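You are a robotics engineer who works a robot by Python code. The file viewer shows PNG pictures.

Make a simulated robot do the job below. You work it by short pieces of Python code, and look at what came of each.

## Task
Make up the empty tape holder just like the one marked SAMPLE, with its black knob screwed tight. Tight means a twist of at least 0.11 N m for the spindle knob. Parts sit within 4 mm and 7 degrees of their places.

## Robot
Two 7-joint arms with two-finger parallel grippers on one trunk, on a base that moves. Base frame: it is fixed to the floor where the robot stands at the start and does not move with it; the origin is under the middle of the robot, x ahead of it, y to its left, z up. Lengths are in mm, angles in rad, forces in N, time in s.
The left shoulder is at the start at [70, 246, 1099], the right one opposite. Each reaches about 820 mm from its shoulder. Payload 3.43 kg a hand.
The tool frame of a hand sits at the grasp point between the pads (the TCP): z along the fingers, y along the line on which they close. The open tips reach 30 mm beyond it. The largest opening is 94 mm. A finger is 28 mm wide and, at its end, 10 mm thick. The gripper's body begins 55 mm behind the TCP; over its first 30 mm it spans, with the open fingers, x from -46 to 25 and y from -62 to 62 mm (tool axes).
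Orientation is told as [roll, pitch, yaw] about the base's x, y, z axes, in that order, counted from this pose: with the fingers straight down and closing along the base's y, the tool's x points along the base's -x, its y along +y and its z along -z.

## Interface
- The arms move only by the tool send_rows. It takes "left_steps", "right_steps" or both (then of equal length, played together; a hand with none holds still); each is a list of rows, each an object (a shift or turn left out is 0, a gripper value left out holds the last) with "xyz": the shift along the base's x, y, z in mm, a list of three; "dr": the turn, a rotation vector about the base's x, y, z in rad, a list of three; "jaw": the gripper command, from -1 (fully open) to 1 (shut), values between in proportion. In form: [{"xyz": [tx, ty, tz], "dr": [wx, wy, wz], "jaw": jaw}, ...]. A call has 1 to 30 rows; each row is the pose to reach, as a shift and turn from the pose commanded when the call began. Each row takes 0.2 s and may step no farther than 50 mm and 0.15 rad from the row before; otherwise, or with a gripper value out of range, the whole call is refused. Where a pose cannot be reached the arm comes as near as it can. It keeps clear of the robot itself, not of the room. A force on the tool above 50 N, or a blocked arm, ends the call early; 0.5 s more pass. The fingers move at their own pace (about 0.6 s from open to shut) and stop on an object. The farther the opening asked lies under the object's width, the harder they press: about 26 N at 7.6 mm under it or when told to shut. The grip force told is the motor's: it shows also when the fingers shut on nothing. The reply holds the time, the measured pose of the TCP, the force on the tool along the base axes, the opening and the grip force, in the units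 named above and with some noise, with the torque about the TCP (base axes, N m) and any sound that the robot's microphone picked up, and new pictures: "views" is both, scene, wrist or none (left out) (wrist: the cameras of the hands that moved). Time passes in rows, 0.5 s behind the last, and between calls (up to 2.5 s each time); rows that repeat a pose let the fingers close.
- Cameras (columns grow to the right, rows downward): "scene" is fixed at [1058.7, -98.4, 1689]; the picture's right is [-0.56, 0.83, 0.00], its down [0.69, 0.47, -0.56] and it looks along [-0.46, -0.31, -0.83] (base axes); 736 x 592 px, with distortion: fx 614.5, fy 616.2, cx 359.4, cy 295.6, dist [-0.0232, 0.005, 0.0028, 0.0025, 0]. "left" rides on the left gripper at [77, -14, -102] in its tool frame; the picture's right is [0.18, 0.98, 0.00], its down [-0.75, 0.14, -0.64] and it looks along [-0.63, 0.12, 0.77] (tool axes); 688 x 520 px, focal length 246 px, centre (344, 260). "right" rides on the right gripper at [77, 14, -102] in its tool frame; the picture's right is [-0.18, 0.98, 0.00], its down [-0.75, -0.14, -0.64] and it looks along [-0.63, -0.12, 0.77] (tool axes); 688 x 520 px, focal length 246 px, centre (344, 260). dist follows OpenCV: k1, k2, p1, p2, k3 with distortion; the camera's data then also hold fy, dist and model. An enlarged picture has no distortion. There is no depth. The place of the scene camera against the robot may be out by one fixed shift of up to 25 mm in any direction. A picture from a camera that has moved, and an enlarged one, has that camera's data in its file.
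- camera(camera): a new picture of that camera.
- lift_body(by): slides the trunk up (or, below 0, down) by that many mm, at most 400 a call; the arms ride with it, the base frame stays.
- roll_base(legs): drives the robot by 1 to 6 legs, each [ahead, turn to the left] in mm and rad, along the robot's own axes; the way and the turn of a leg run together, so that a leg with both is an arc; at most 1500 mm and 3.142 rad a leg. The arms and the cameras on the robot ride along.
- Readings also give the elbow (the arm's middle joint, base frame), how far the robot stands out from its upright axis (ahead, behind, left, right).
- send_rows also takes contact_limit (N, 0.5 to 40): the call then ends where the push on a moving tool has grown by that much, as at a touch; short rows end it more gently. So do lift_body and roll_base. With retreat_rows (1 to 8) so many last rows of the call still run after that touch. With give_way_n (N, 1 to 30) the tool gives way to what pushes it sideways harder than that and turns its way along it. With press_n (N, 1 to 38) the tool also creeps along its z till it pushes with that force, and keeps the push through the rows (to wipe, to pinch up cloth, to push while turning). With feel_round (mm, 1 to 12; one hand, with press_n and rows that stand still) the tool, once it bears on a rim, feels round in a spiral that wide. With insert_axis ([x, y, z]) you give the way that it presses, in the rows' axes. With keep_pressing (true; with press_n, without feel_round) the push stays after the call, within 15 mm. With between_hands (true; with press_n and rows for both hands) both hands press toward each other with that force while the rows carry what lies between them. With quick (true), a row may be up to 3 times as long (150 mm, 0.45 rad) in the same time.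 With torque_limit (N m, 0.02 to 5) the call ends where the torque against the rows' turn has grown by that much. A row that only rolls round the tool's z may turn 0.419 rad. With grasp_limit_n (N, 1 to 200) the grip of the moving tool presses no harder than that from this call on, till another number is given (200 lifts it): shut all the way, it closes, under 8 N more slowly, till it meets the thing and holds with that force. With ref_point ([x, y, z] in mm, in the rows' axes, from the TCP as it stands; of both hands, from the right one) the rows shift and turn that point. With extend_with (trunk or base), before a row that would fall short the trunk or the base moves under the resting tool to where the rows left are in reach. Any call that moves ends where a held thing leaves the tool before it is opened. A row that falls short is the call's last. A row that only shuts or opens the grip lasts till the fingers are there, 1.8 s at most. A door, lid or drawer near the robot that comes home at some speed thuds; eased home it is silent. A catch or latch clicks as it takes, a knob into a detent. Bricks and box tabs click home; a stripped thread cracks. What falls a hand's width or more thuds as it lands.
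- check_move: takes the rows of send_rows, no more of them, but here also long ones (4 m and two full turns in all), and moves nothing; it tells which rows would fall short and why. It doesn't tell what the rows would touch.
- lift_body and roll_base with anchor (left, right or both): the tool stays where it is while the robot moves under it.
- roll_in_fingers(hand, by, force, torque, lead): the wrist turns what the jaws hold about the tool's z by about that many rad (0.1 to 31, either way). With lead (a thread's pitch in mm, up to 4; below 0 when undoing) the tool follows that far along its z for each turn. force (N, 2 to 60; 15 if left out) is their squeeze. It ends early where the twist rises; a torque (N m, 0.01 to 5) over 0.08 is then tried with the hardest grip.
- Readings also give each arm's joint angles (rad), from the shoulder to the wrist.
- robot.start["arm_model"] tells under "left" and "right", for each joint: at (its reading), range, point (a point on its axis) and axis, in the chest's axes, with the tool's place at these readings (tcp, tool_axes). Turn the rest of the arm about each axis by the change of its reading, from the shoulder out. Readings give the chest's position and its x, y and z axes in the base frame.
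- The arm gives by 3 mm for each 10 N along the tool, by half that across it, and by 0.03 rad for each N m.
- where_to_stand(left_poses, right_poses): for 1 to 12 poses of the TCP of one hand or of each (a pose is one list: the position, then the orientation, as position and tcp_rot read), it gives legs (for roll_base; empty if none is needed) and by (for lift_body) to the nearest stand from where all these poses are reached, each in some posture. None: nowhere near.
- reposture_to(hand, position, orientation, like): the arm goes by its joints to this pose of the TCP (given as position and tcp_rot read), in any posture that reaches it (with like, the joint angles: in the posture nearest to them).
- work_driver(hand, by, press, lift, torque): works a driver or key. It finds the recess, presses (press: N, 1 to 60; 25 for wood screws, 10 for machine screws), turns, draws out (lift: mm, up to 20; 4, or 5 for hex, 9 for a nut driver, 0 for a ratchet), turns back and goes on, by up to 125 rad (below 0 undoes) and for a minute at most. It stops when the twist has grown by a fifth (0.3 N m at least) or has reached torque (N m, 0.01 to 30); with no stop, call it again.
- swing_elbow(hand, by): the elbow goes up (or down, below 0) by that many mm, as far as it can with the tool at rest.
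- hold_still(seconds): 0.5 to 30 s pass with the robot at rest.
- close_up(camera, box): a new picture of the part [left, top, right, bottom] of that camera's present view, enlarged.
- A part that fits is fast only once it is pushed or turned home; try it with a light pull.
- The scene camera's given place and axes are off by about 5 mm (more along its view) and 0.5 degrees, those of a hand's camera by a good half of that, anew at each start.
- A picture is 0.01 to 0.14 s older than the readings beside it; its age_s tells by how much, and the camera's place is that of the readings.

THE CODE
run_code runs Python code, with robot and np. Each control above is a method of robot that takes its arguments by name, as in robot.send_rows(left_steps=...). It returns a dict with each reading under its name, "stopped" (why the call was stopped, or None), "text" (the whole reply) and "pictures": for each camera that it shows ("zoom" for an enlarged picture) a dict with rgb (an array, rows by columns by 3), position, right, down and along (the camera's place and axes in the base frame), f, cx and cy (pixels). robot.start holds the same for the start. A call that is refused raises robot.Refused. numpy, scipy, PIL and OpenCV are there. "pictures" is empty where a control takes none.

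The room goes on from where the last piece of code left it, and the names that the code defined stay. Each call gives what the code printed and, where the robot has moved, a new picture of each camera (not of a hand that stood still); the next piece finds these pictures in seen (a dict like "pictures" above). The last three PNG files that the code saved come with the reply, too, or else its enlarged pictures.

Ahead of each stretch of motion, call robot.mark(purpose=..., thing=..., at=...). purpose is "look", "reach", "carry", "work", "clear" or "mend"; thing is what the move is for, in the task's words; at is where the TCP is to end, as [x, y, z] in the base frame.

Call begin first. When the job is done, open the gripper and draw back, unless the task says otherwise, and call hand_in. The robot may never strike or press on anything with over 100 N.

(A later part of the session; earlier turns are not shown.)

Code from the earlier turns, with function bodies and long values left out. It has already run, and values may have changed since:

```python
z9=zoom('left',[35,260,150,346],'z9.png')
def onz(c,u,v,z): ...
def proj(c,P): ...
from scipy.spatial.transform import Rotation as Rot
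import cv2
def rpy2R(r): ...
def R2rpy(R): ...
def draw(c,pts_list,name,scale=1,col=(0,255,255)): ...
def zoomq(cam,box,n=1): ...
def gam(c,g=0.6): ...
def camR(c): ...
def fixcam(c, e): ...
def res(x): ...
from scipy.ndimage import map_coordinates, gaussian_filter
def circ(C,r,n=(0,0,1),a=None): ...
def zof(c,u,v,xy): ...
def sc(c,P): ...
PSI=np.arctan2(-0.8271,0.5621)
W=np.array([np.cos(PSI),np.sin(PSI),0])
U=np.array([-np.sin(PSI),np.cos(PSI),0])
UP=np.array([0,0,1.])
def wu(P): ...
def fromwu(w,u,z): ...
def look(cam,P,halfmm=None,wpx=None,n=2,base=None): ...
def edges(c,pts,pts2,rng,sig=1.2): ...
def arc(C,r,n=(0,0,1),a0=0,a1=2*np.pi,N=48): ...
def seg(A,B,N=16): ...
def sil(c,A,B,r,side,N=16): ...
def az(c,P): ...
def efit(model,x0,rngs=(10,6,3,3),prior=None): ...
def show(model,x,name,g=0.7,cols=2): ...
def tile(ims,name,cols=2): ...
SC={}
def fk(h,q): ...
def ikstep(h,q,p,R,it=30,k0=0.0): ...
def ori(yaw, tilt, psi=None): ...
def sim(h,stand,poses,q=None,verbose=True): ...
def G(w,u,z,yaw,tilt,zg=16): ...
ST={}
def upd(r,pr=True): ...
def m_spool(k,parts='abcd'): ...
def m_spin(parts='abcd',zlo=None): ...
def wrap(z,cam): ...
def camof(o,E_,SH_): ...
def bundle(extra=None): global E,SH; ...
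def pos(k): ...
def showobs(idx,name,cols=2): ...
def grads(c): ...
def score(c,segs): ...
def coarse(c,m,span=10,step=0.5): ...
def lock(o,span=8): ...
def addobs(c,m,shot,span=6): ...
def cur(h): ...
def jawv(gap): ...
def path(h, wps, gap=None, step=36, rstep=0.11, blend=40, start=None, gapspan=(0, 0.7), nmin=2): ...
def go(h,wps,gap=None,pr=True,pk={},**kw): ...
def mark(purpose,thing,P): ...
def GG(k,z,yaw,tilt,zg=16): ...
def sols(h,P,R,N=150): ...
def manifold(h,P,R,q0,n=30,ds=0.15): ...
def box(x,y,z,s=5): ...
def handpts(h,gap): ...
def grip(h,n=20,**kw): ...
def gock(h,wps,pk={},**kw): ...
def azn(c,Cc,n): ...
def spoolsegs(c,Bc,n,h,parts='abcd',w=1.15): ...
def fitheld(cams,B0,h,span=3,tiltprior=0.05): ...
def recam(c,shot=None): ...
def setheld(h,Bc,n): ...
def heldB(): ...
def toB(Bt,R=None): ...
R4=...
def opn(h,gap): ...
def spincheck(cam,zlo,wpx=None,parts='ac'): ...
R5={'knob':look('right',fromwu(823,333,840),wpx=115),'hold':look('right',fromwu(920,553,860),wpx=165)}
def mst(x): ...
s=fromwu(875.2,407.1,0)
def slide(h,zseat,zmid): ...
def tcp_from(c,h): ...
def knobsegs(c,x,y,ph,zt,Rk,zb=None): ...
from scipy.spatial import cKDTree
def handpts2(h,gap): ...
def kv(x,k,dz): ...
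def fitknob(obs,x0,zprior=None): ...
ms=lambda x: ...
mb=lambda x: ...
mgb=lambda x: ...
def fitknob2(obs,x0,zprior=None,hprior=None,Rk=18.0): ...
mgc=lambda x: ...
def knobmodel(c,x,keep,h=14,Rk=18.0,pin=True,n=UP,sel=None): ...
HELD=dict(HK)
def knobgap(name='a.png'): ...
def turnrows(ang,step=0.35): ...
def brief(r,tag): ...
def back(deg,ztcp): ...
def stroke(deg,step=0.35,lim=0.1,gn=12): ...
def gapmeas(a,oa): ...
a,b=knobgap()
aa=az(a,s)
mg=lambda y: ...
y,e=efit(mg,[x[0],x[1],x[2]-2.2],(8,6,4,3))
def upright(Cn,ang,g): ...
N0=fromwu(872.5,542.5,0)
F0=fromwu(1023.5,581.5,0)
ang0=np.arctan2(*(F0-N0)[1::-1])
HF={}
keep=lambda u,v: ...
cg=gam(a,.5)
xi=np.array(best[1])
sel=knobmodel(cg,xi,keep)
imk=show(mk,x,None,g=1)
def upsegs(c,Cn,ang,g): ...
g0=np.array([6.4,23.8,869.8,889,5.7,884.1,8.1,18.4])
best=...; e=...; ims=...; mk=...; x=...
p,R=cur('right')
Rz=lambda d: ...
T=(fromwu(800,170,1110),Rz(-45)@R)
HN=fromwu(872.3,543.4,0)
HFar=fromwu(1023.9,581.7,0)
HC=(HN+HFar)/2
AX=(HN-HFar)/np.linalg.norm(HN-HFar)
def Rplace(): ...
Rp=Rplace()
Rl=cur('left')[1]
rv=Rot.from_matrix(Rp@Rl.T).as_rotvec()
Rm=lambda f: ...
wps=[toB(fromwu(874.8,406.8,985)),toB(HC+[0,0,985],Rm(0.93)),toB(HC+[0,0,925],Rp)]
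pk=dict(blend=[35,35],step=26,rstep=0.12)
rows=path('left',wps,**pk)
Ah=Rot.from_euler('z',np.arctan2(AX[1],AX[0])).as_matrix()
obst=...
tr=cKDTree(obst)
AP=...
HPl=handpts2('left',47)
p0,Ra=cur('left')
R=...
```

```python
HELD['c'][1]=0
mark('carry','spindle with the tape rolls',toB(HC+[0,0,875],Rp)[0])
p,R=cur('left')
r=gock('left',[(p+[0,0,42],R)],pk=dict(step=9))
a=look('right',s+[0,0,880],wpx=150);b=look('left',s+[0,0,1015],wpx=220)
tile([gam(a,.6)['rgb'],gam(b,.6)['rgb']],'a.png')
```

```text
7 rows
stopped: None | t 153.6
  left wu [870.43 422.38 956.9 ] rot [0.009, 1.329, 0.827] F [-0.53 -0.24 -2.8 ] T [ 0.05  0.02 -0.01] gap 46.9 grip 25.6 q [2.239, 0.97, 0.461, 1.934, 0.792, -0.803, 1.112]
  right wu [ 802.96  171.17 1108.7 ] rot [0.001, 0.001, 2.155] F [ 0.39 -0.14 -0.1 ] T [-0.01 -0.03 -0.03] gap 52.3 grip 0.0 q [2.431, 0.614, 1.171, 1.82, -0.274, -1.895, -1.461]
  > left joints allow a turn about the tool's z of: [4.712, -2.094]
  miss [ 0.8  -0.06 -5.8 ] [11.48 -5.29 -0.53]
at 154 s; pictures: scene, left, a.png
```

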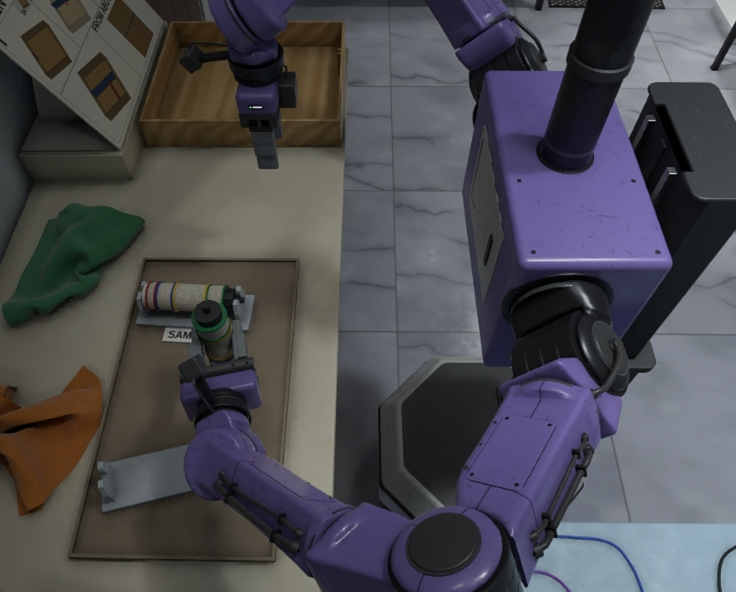

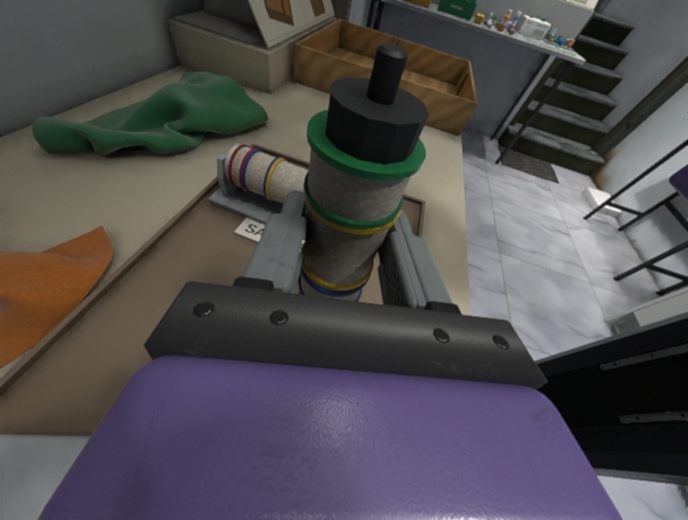

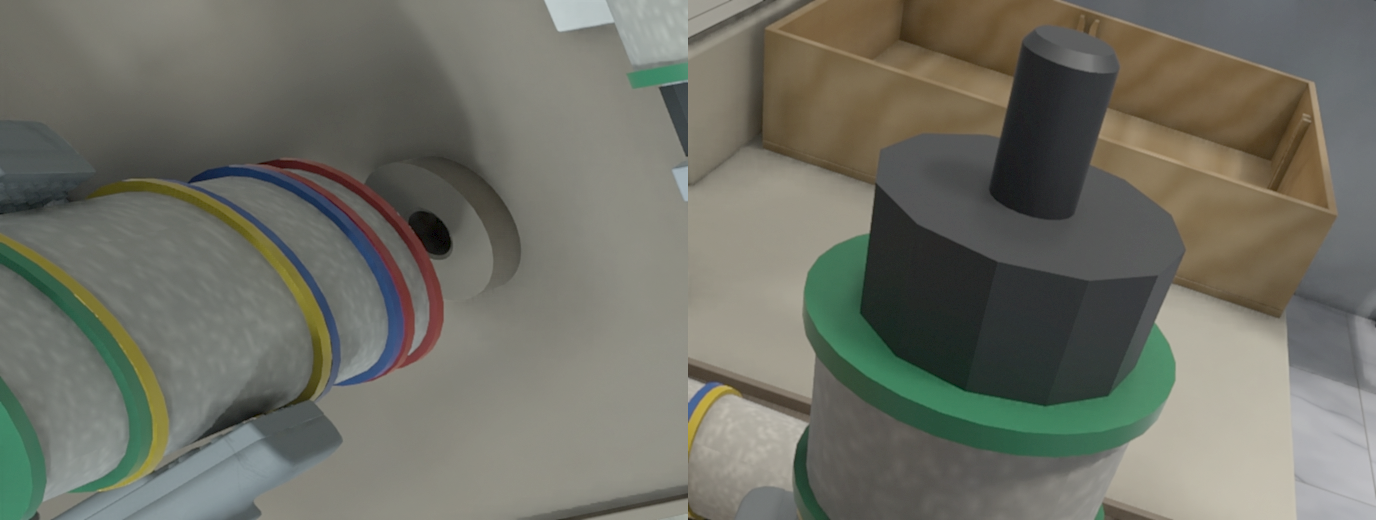

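```python
Rl=cur('left')[1];rv=Rot.from_matrix(Rp@Rl.T).as_rotvec()
wps=[toB(fromwu(880,418,975),Rm(0.08)),toB(HC+[0,0,962],Rm(0.96)),toB(HC+[0,0,917],Rp)]
mark('carry','spindle with the tape rolls',toB(HC+[0,0,875],Rp)[0])
pk=dict(blend=[30,25],step=24,rstep=0.12)
p0,Ra=cur('left');cl_=[]
for rw in path('left',wps,**pk):
    P=p0+rw['xyz'];R=Rot.from_rotvec(rw['dr']).as_matrix()@Ra;cl_.append((round(tr.query(P+AP@R.T)[0].min()),round(tr.query(P+HPl@R.T)[0].min())))
print(cl_)
assert min(c_[0] for c_ in cl_[:-3])>15
r=gock('left',wps,pk=pk)
print('centre',wu(heldB()-HC))
a=look('left',HN+[0,0,900],wpx=200);b=look('scene',HFar+[0,0,900],30);c=look('scene',HN+[0,0,900],30)
tile([gam(a,.6)['rgb'],gam(b,.6)['rgb'],gam(c,.6)['rgb']],'a.png')
```

```text
[(27, 52), (40, 67), (48, 75), (52, 78), (43, 82), (37, 83), (35, 76), (38, 67), (44, 60), (50, 54), (56, 53), (54, 55), (49, 58), (46, 59), (45, 61), (42, 66), (42, 72), (39, 74), (22, 66), (10, 62), (4, 61)]
21 rows
stopped: None | t 158.3
  left wu [940.01 561.77 932.3 ] rot [-0.003, -0.231, -0.73] F [-0.06 -0.08 -2.1 ] T [ 0.02  0.01 -0.02] gap 46.9 grip 26.2 q [2.527, 0.283, 0.15, 1.714, -0.382, -0.785, 0.806]
  right wu [ 802.88  171.22 1108.6 ] rot [0.001, 0.001, 2.155] F [-0.33  0.59 -0.5 ] T [-0.01 -0.01  0.  ] gap 52.3 grip 0.1 q [2.431, 0.614, 1.171, 1.82, -0.274, -1.895, -1.461]
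  > left joints allow a turn about the tool's z of: [4.363, -2.967]
  miss [ 0.36  1.34 -1.1 ] [-2.97  1.03 -2.43]
centre [  0.39   1.28 915.91]
at 158 s; pictures: scene, left, a.png
```

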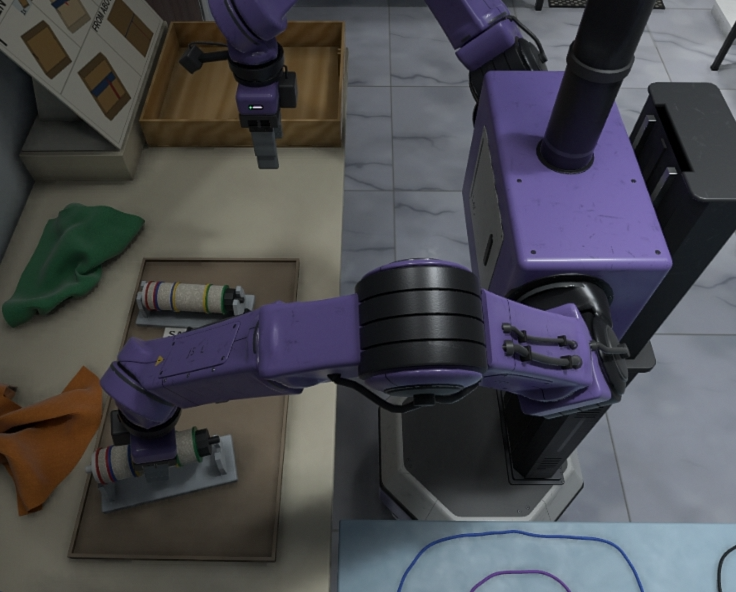

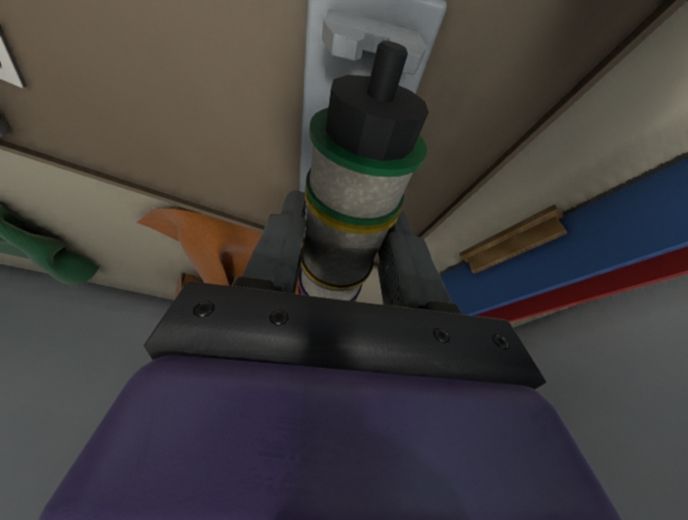

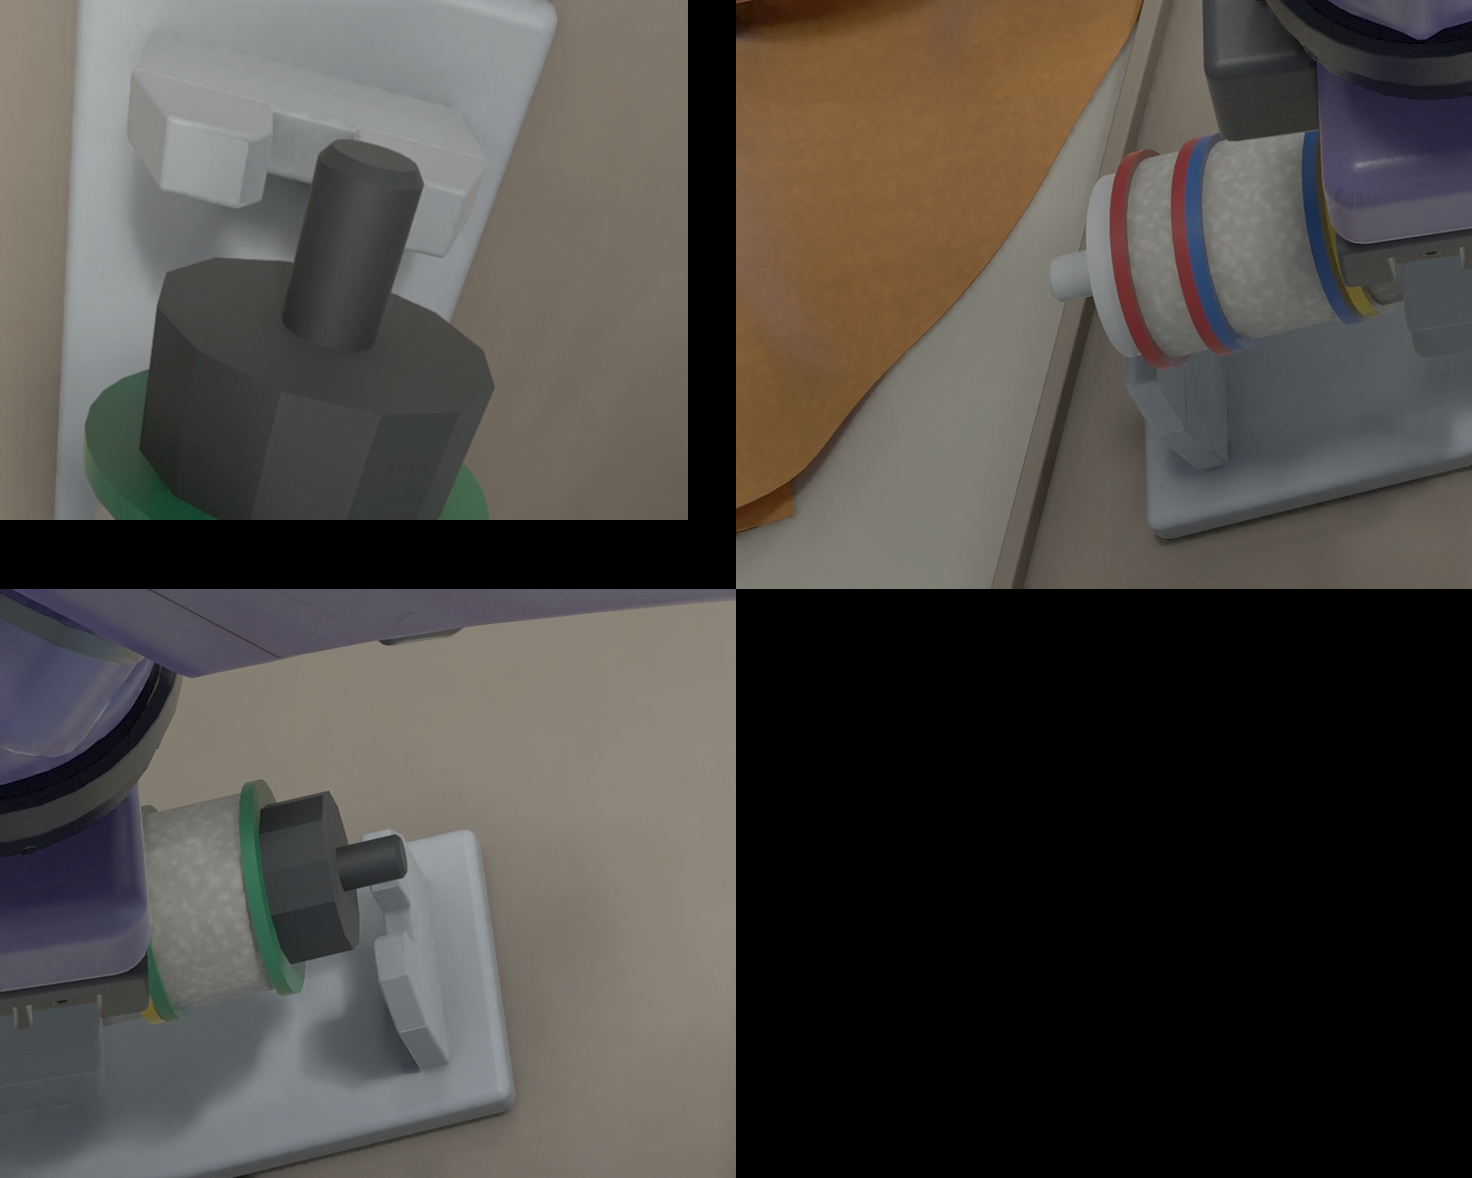

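```python
BX=np.cross(UP,AX)
def hf(P): P=np.asarray(P)-HC;return np.array([P@AX,P@BX,P[2]])
def fh(x): return HC+AX*x[0]+BX*x[1]+UP*x[2]
def knobH(c,x,sel=None,keep=lambda u,v:True,n=None):
    n=AX if n is None else n
    C0=fh(x[:3]);V=circ(C0,18,n,x[3]+np.arange(13)*np.pi/6);o=[];vis=[]
    fr=[((V[k]+V[k+1])/2-C0)@(c['position']-(V[k]+V[k+1])/2)>0 for k in range(12)]
    for k in range(12):
        A,Bv=V[k],V[k+1];A2,B2=A+(Bv-A)*.15,A+(Bv-A)*.85
        o+=[seg(A2,B2,5),seg(A2-14*n,B2-14*n,5),seg(A-2*n,A-12*n,5)];vis+=[True,fr[k],fr[k] or fr[k-1]]
    for sd in(-1,1): o.append(sil(c,C0+3*n,C0+12*n,5,sd,8));vis.append(True)
    if sel is None: return [i for i,(q,v) in enumerate(zip(o,vis)) if v and keep(*proj(c,q[0]).mean(0))]
    return [(c,o[i]) for i in sel]
def fresh(c,g=.5): c=gam(c,g);[c.pop(k,None) for k in('_sm','_g','_vis')];return c
def fitknobH(c,zk,fixz):
    gg=np.arange(-3,3.1,1)
    best=max((score(c,[q for _,q in knobH(c,xi,knobH(c,xi))]),tuple(xi)) for xi in [np.r_[73+i,j,zk+dz,np.radians(ph)] for i in gg for j in gg for dz in((0,) if fixz else(-2,0,2)) for ph in range(0,30,5)])
    xi=np.array(best[1]);sel=knobH(c,xi);mk=lambda x:knobH(c,x,sel)
    x,e=efit(mk,xi,(6,4,3,3),prior=(lambda x:(x[2]-zk)*30) if fixz else None);return x,e,[q[0] for _,q in mk(x)]
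def measure(a,b,c,name='a.png'):
    zk=heldB()[2];a=fresh(a);b=fresh(b);c=fresh(c)
    xk,e,pk_=fitknobH(a,zk,False);print('L knob face',xk[:3],e)
    def upm(x): return [(a,q) for q in upsegs(a,fh([x[0],x[1],0]),ang0,sh(g0,x[2]))]
    gg=np.arange(-3,3.1,.75);best=max((score(a,[q for _,q in upm([78.2+i,j,k])]),78.2+i,j,k) for i in gg for j in gg for k in(-2,0,2))
    xu,e=efit(upm,best[1:],(5,4,3,3));print('L upright',xu,e,'=> knob gap',xu[0]-3.25-xk[0],'lateral',xk[1]-xu[1],'axis z',xk[2]-xu[2])
    xs,e,ps=fitknobH(c,zk,True);print('S knob face',xs[:3],e,'gap',78.18-3.25-xs[0])
    def flm(x):
        C0=fh([x[0],x[1],zk]);aa=azn(b,C0,AX)
        return [(b,arc(C0+AX*0.4,19.7,AX,aa-1.2,aa+1.2,24))]+[(b,sil(b,C0-AX*7,C0-AX*12,5,sd,6)) for sd in(-1,1)]+[(b,arc(C0+AX*x[2],23.85,AX,aa-1.2,aa+1.2,16))]
    best=max((score(b,[q for _,q in flm([-73.5+i,j,k])]),-73.5+i,j,k) for i in gg for j in gg for k in(5,6))
    xf,e=efit(flm,best[1:],(4,3,3));print('S flange face',xf,e,'gap',78.18-3.25+xf[0])
    tile([draw(a,pk_+[q[0] for _,q in upm(xu)],None),draw(b,[q[0] for _,q in flm(xf)],None),draw(c,ps,None)],name)
measure(a,b,c);print('kinematic',hf(heldB()),cur('left')[1]@HELD['n']@np.stack([AX,BX,UP],1))
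for P in(HN,HFar): v=hf(b['position'])-hf(P+[0,0,900]);print('scene slope',v[:2]/v[2])
```

```text
L knob face [ 72.74   0.96 913.82] 0.2528964623088208
L upright [76.84  2.58 -4.85] 0.7268987120780379 => knob gap 0.8521513343221301 lateral -1.6187968624537157 axis z 918.6758985775112
S knob face [ 74.    -0.84 915.91] 0.24623034736126945 gap 0.9304768346232777
S flange face [-73.53  -0.38   6.83] 0.24687321464463957 gap 1.397438054308509
kinematic [ -0.69  -1.14 915.91] [ 1. -0. -0.]
scene slope [ 0.15 -0.41]
scene slope [ 0.35 -0.41]
at 158 s; pictures: a.png
```

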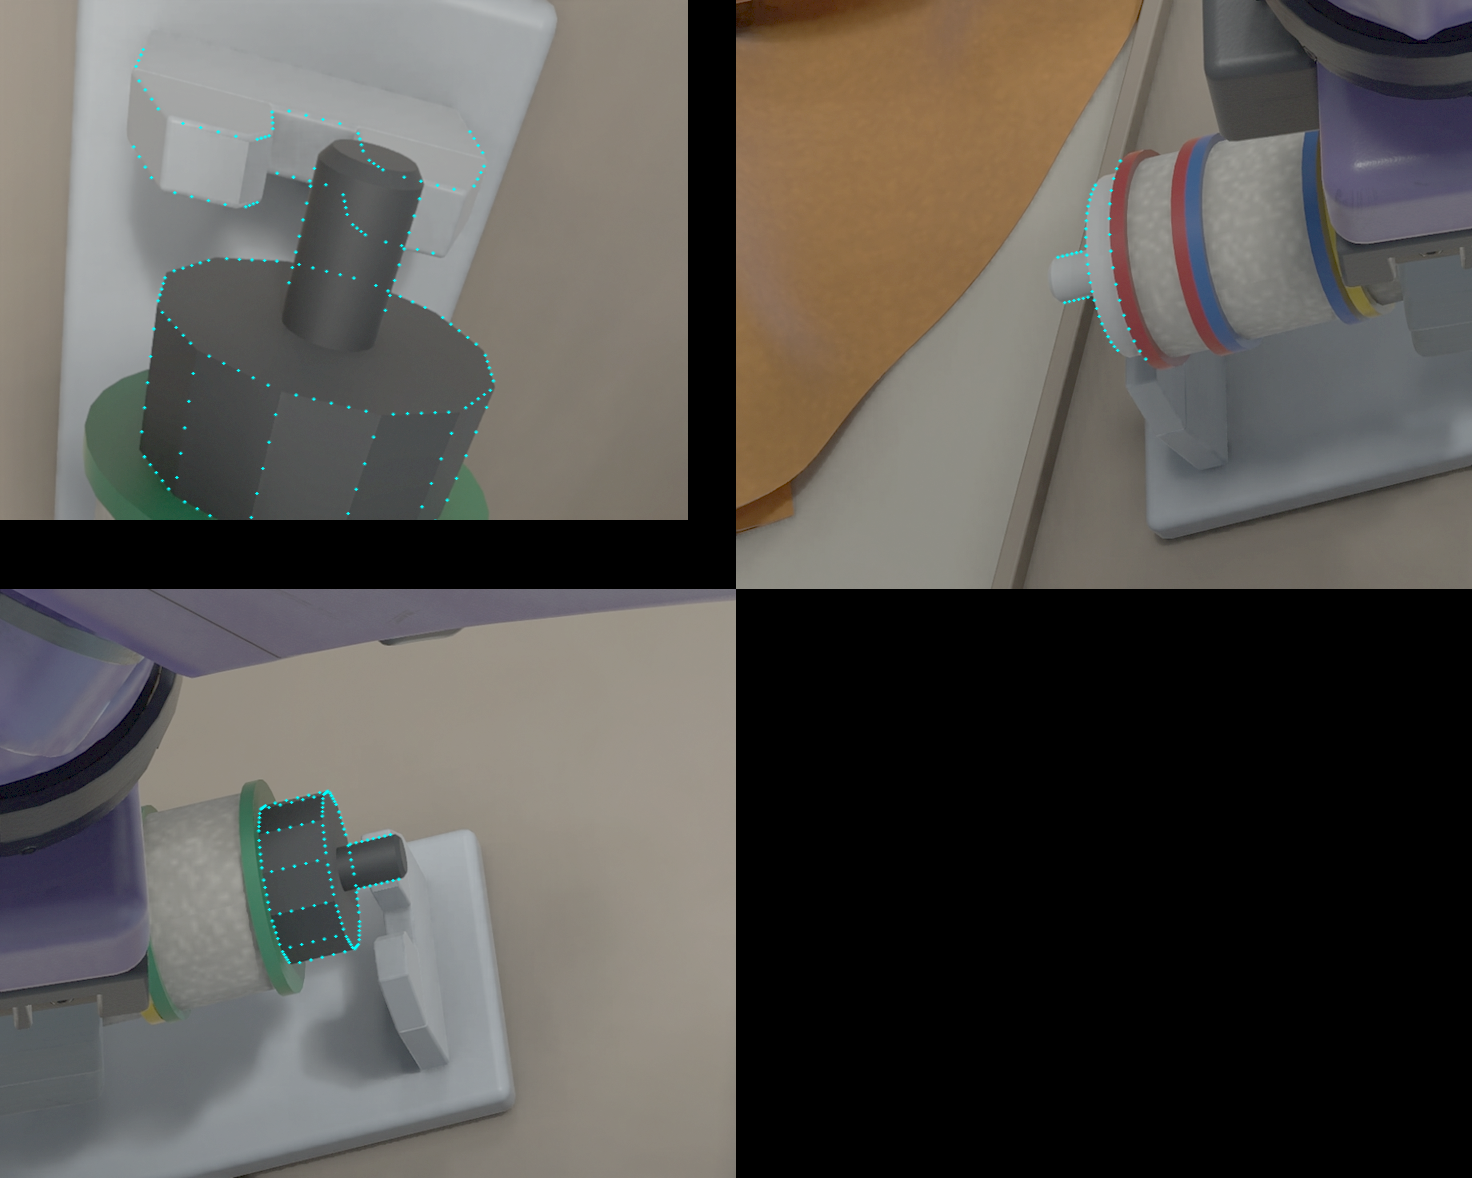

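```python
setheld('left',fh([0.45,-1.2,916.8]),cur('left')[1]@HELD['n'])
mark('carry','spindle with the tape rolls',toB(HC+[0,0,875])[0])
rows=path('left',[toB(HC+[0,0,913]),toB(HC+[0,0,878])],step=2.8,blend=1)
for k in range(6): rows.append({'xyz':list(np.array(rows[-1]['xyz'])-[0,0,1.1]),'dr':[0,0,0]})
r=upd(robot.send_rows(left_steps=rows,contact_limit=3.5));print(len(rows),hf(heldB()))
zc_=heldB()[2]
a=look('left',HN+[0,0,zc_],wpx=220);b=look('scene',HFar+[0,0,zc_],30);c=look('scene',HN+[0,0,zc_],30)
tile([gam(a,.6)['rgb'],gam(b,.6)['rgb'],gam(c,.6)['rgb']],'a.png')
```

```text
stopped: None | t 163.3
  left wu [941.57 558.9  888.  ] rot [0.001, -0.231, -0.73] F [ 0.11  0.17 -0.6 ] T [0.   0.04 0.01] gap 46.9 grip 25.7 q [2.431, 0.25, 0.131, 1.71, -0.422, -0.665, 0.799]
  right wu [ 802.76  171.06 1108.6 ] rot [0.001, 0.001, 2.155] F [0.65 1.13 0.1 ] T [-0.01  0.03  0.03] gap 52.3 grip 0.1 q [2.429, 0.614, 1.171, 1.82, -0.274, -1.895, -1.461]
  > left joints allow a turn about the tool's z of: [4.363, -2.967]
23 [ -0.36   1.9  872.5 ]
at 163 s; pictures: scene, left, a.png
```

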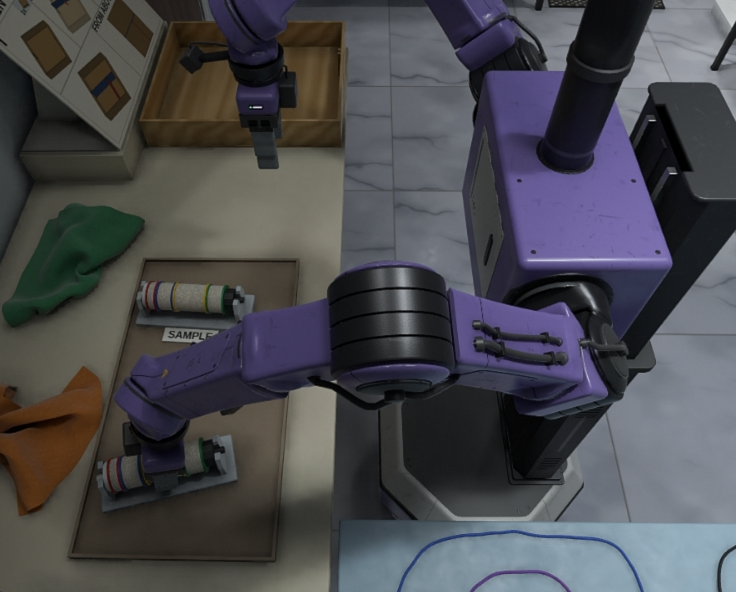

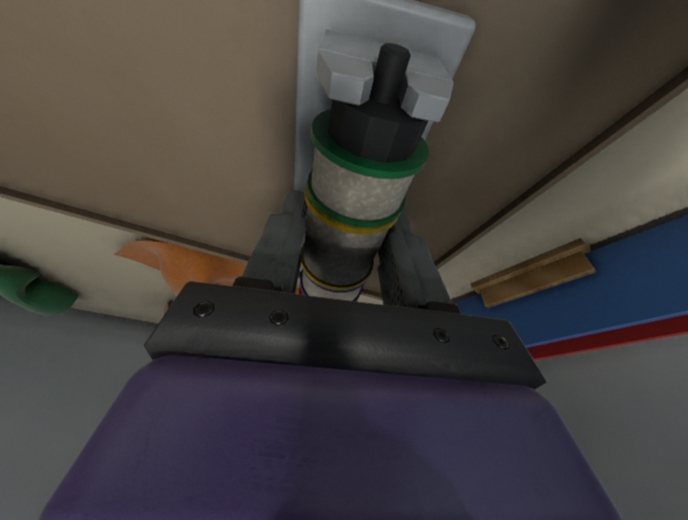

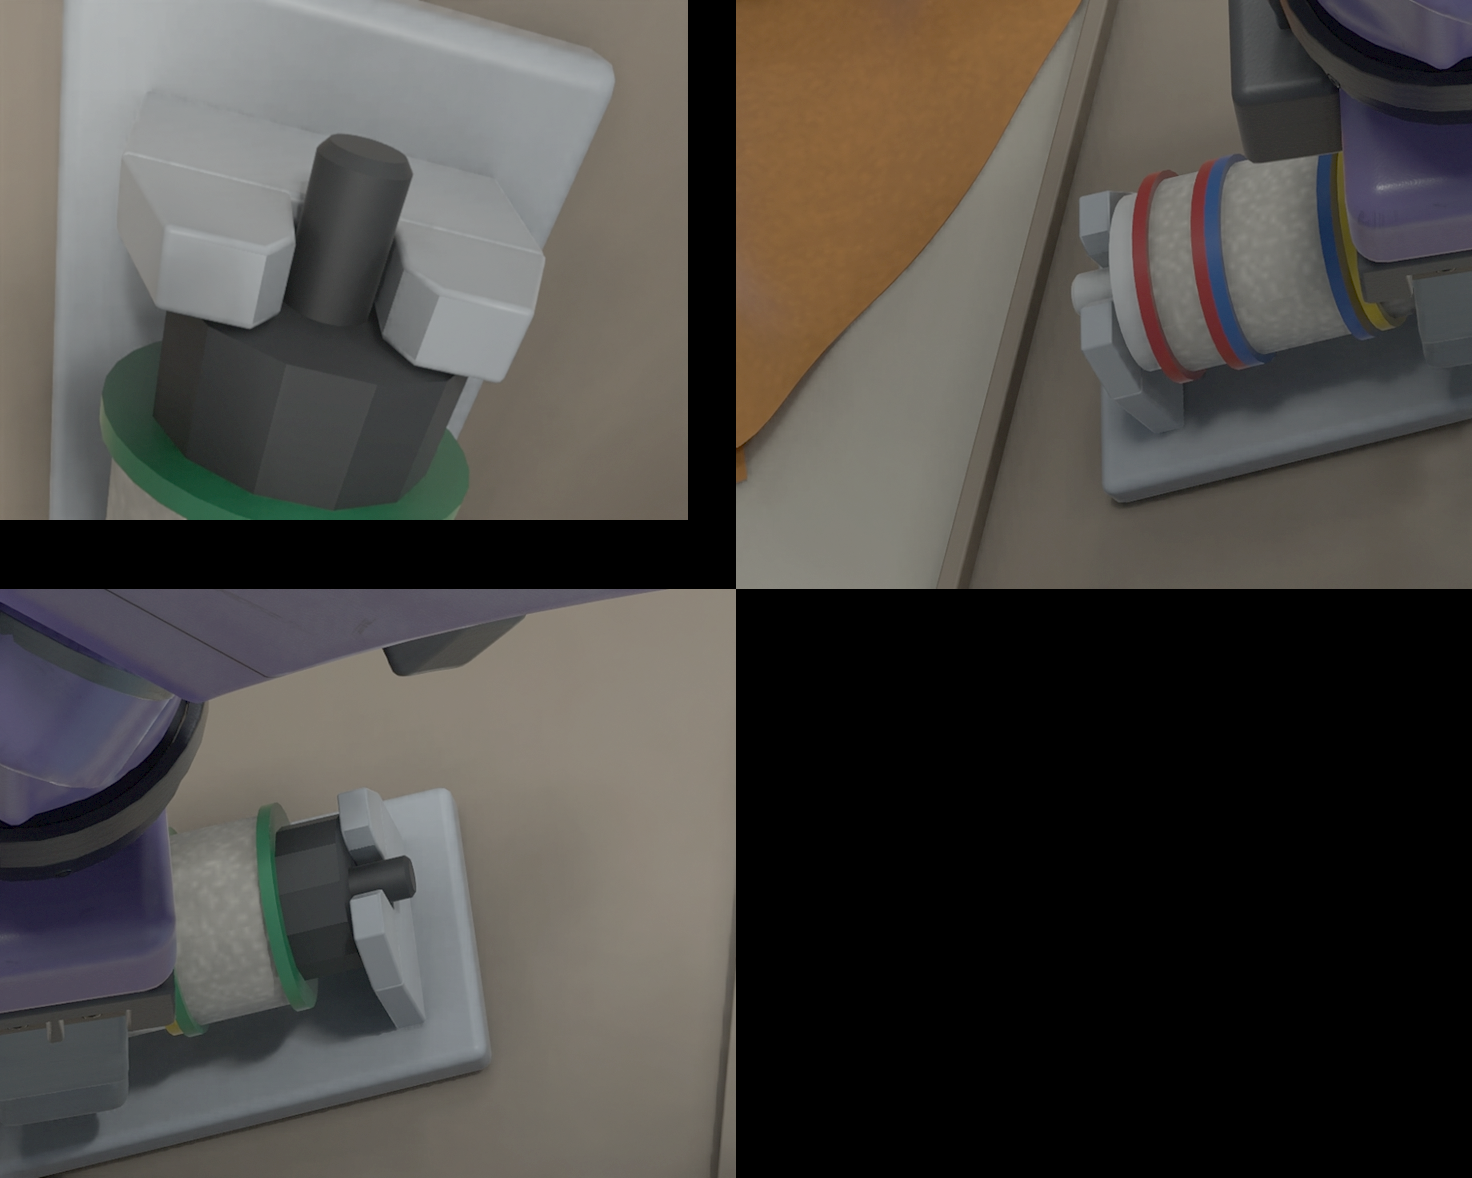

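```python
p,R=cur('left');T=(fromwu(880,520,1060),R)
mark('clear','tape holder',T[0])
r=opn('left',70)
r=gock('left',[(p+[0,0,80],R),T],pk=dict(blend=35,step=32))
a=look('scene',HC+[0,0,875],115,n=3);b=look('scene',fromwu(948,288,875),115,n=3);c=look('left',HN+[0,0,875],wpx=115)
tile([gam(a,.7)['rgb'],gam(recam(SC['samp']),.7)['rgb'],gam(c,.7)['rgb'],gam(b,.7)['rgb']],'a.png')
```

```text
stopped: None | t 164.0
  left wu [940.69 559.38 886.8 ] rot [0.0, -0.231, -0.73] F [-0.   -0.36  0.3 ] T [0.01 0.01 0.02] gap 69.7 grip 0.1 q [2.428, 0.248, 0.131, 1.709, -0.424, -0.663, 0.798]
  right wu [ 802.9   171.08 1108.5 ] rot [0.001, 0.001, 2.155] F [ 0.66 -0.45  0.2 ] T [-0.01 -0.02  0.01] gap 52.3 grip 0.0 q [2.429, 0.614, 1.171, 1.82, -0.274, -1.895, -1.461]
  > left_mean force: [0.48, 0.2, -0.11]
  > right_mean force: [-0.12, -0.17, -0.08]
  > left joints allow a turn about the tool's z of: [4.363, -2.967]
9 rows
stopped: None | t 166.4
  left wu [ 878.82  519.94 1059.8 ] rot [0.002, -0.231, -0.733] F [ 0.52 -0.48  0.1 ] T [ 0.01 -0.04  0.  ] gap 69.7 grip 0.0 q [2.913, 0.251, 0.209, 1.873, -0.183, -1.075, 0.915]
  right wu [ 802.76  171.06 1108.6 ] rot [0.001, 0.001, 2.155] F [0.17 0.25 0.3 ] T [ 0.04  0.01 -0.02] gap 52.3 grip 0.1 q [2.429, 0.614, 1.171, 1.82, -0.274, -1.894, -1.461]
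  > left joints allow a turn about the tool's z of: [4.712, -2.618]
  miss [-1.18 -0.06 -0.2 ] [ 0.72 -0.65 -2.77]
at 166 s; pictures: scene, left, a.png
```

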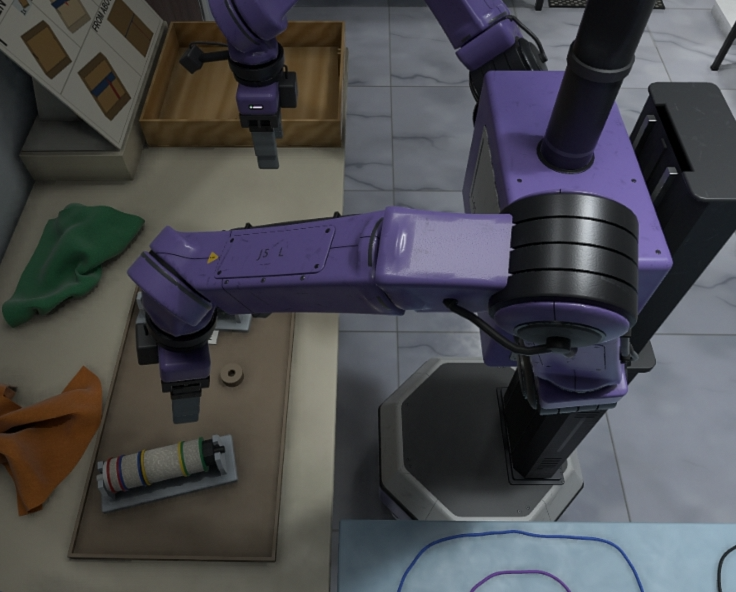

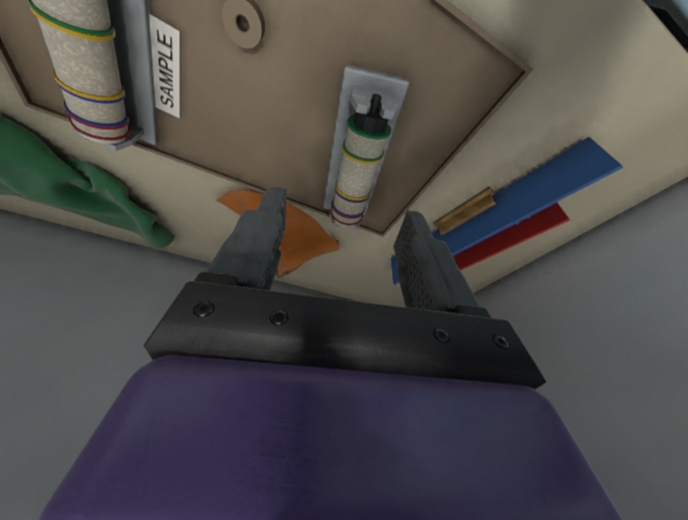

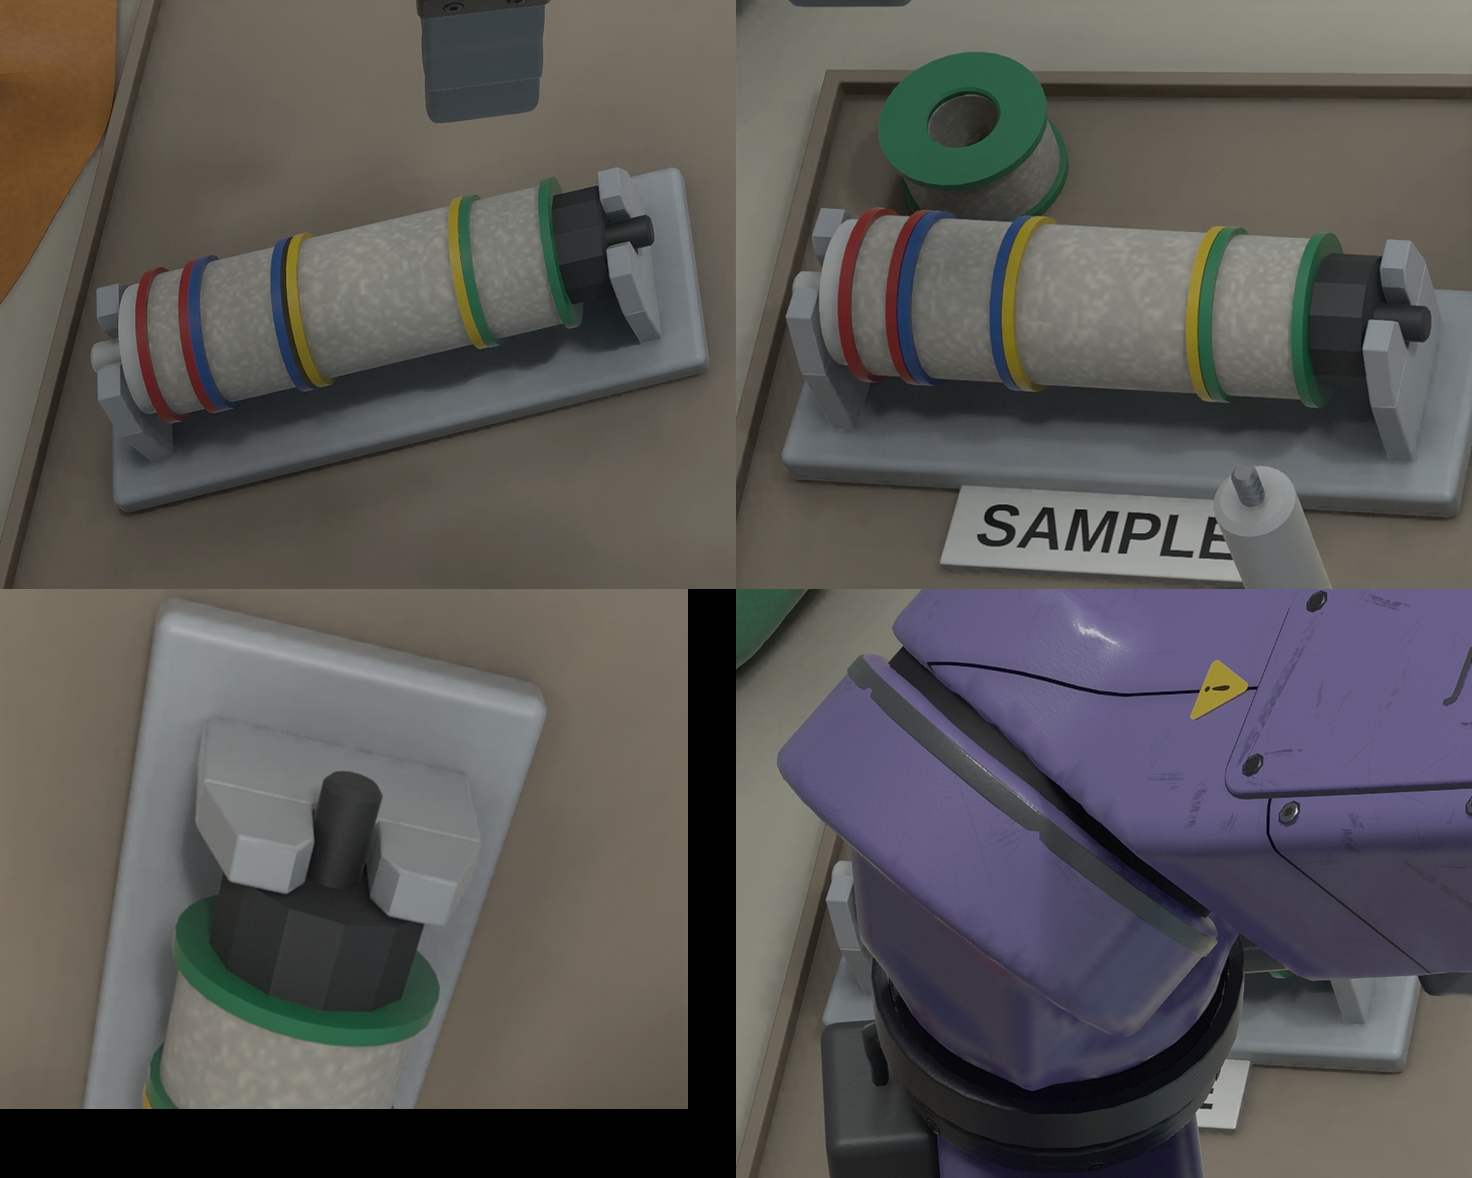

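```python
def places(c,N,F):
    c=fresh(c,.7);gg=np.arange(-4,4.1,.5);P=[]
    ang=np.arctan2(*(F-N)[1::-1])
    for Q in(N,F):
        c.pop('_vis',None)
        best=max((score(c,upsegs(c,Q[:2]+[i,j],ang,g0)),i,j) for i in gg for j in gg)
        x,e=efit(lambda x:[(c,q) for q in upsegs(c,x,ang,g0)],Q[:2]+best[1:],(3,2.5));P.append(np.r_[x,0])
    Cc=(P[0]+P[1])/2;A=(P[0]-P[1])/np.linalg.norm(P[0]-P[1]);print('uprights',wu(P[0])[:2],wu(P[1])[:2],np.linalg.norm(P[0]-P[1]).round(1))
    t=np.arange(-80,80,0.1);v=c['position']-Cc-[0,0,874.8];v-=A*(v@A);v/=np.linalg.norm(v)
    uv=proj(c,Cc+[0,0,874.5]+v*23.85+t[:,None]*A)
    px=np.stack([map_coordinates(c['rgb'][...,k].astype(float),[uv[:,1],uv[:,0]],order=1) for k in range(3)],-1).astype(np.uint8)
    hsv=cv2.cvtColor(px[None],cv2.COLOR_RGB2HSV)[0];out={}
    for k,(lo,hi) in dict(red=(-10,8),blue=(100,125),yellow=(18,32),green=(65,90)).items():
        hh=hsv[:,0].astype(int);hh=np.where(hh>165,hh-180,hh);m=(hh>=lo)&(hh<=hi)&(hsv[:,1]>90);out[k]=round(float(t[m].min()),1)
    print(out);return out
m1=places(a,HN,HFar);m0=places(recam(SC['samp']),fromwu(870,296,0),fromwu(1026,285,0))
print({k:round(m1[k]-m0[k],1) for k in m1})
for nm,cc in(('knob face',look('scene',HN+[0,0,875],30)),):
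    x,e,_=fitknobH(fresh(cc),874.8,True);print(nm,x[:3],e)
```

```text
uprights [872.3  543.35] [1023.93  581.3 ] 156.3
{'red': -66.6, 'blue': -50.5, 'yellow': -21.6, 'green': 32.4}
uprights [871.17 294.85] [1027.    284.28] 156.2
{'red': -66.7, 'blue': -50.5, 'yellow': -22.4, 'green': 31.1}
{'red': 0.1, 'blue': 0.0, 'yellow': 0.8, 'green': 1.3}
knob face [ 73.87   0.22 874.8 ] 0.2595341675495684
at 166 s; pictures: 427_zoom.png, 428_zoom.png
```

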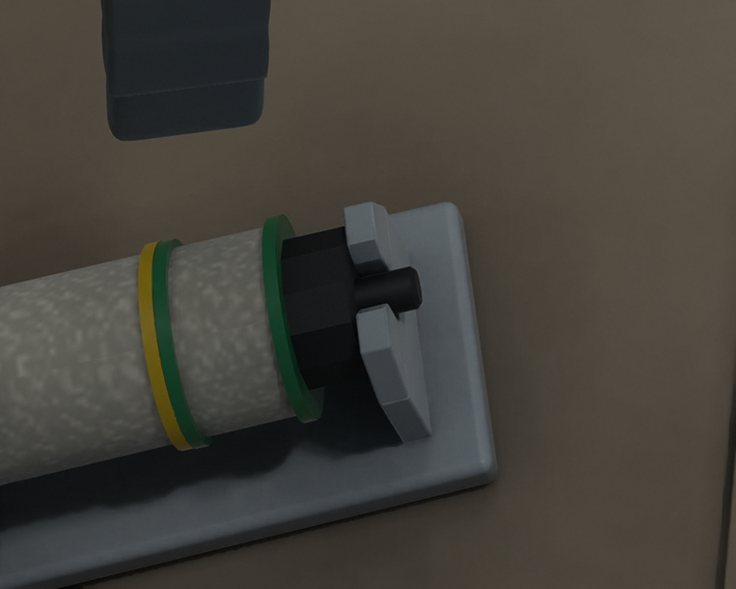

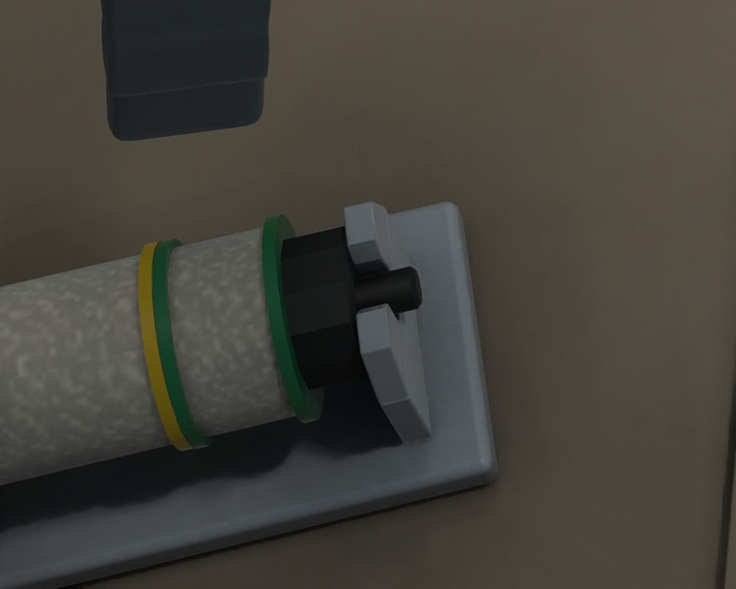

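Request:
hand_in()

```text
Handed in.
```

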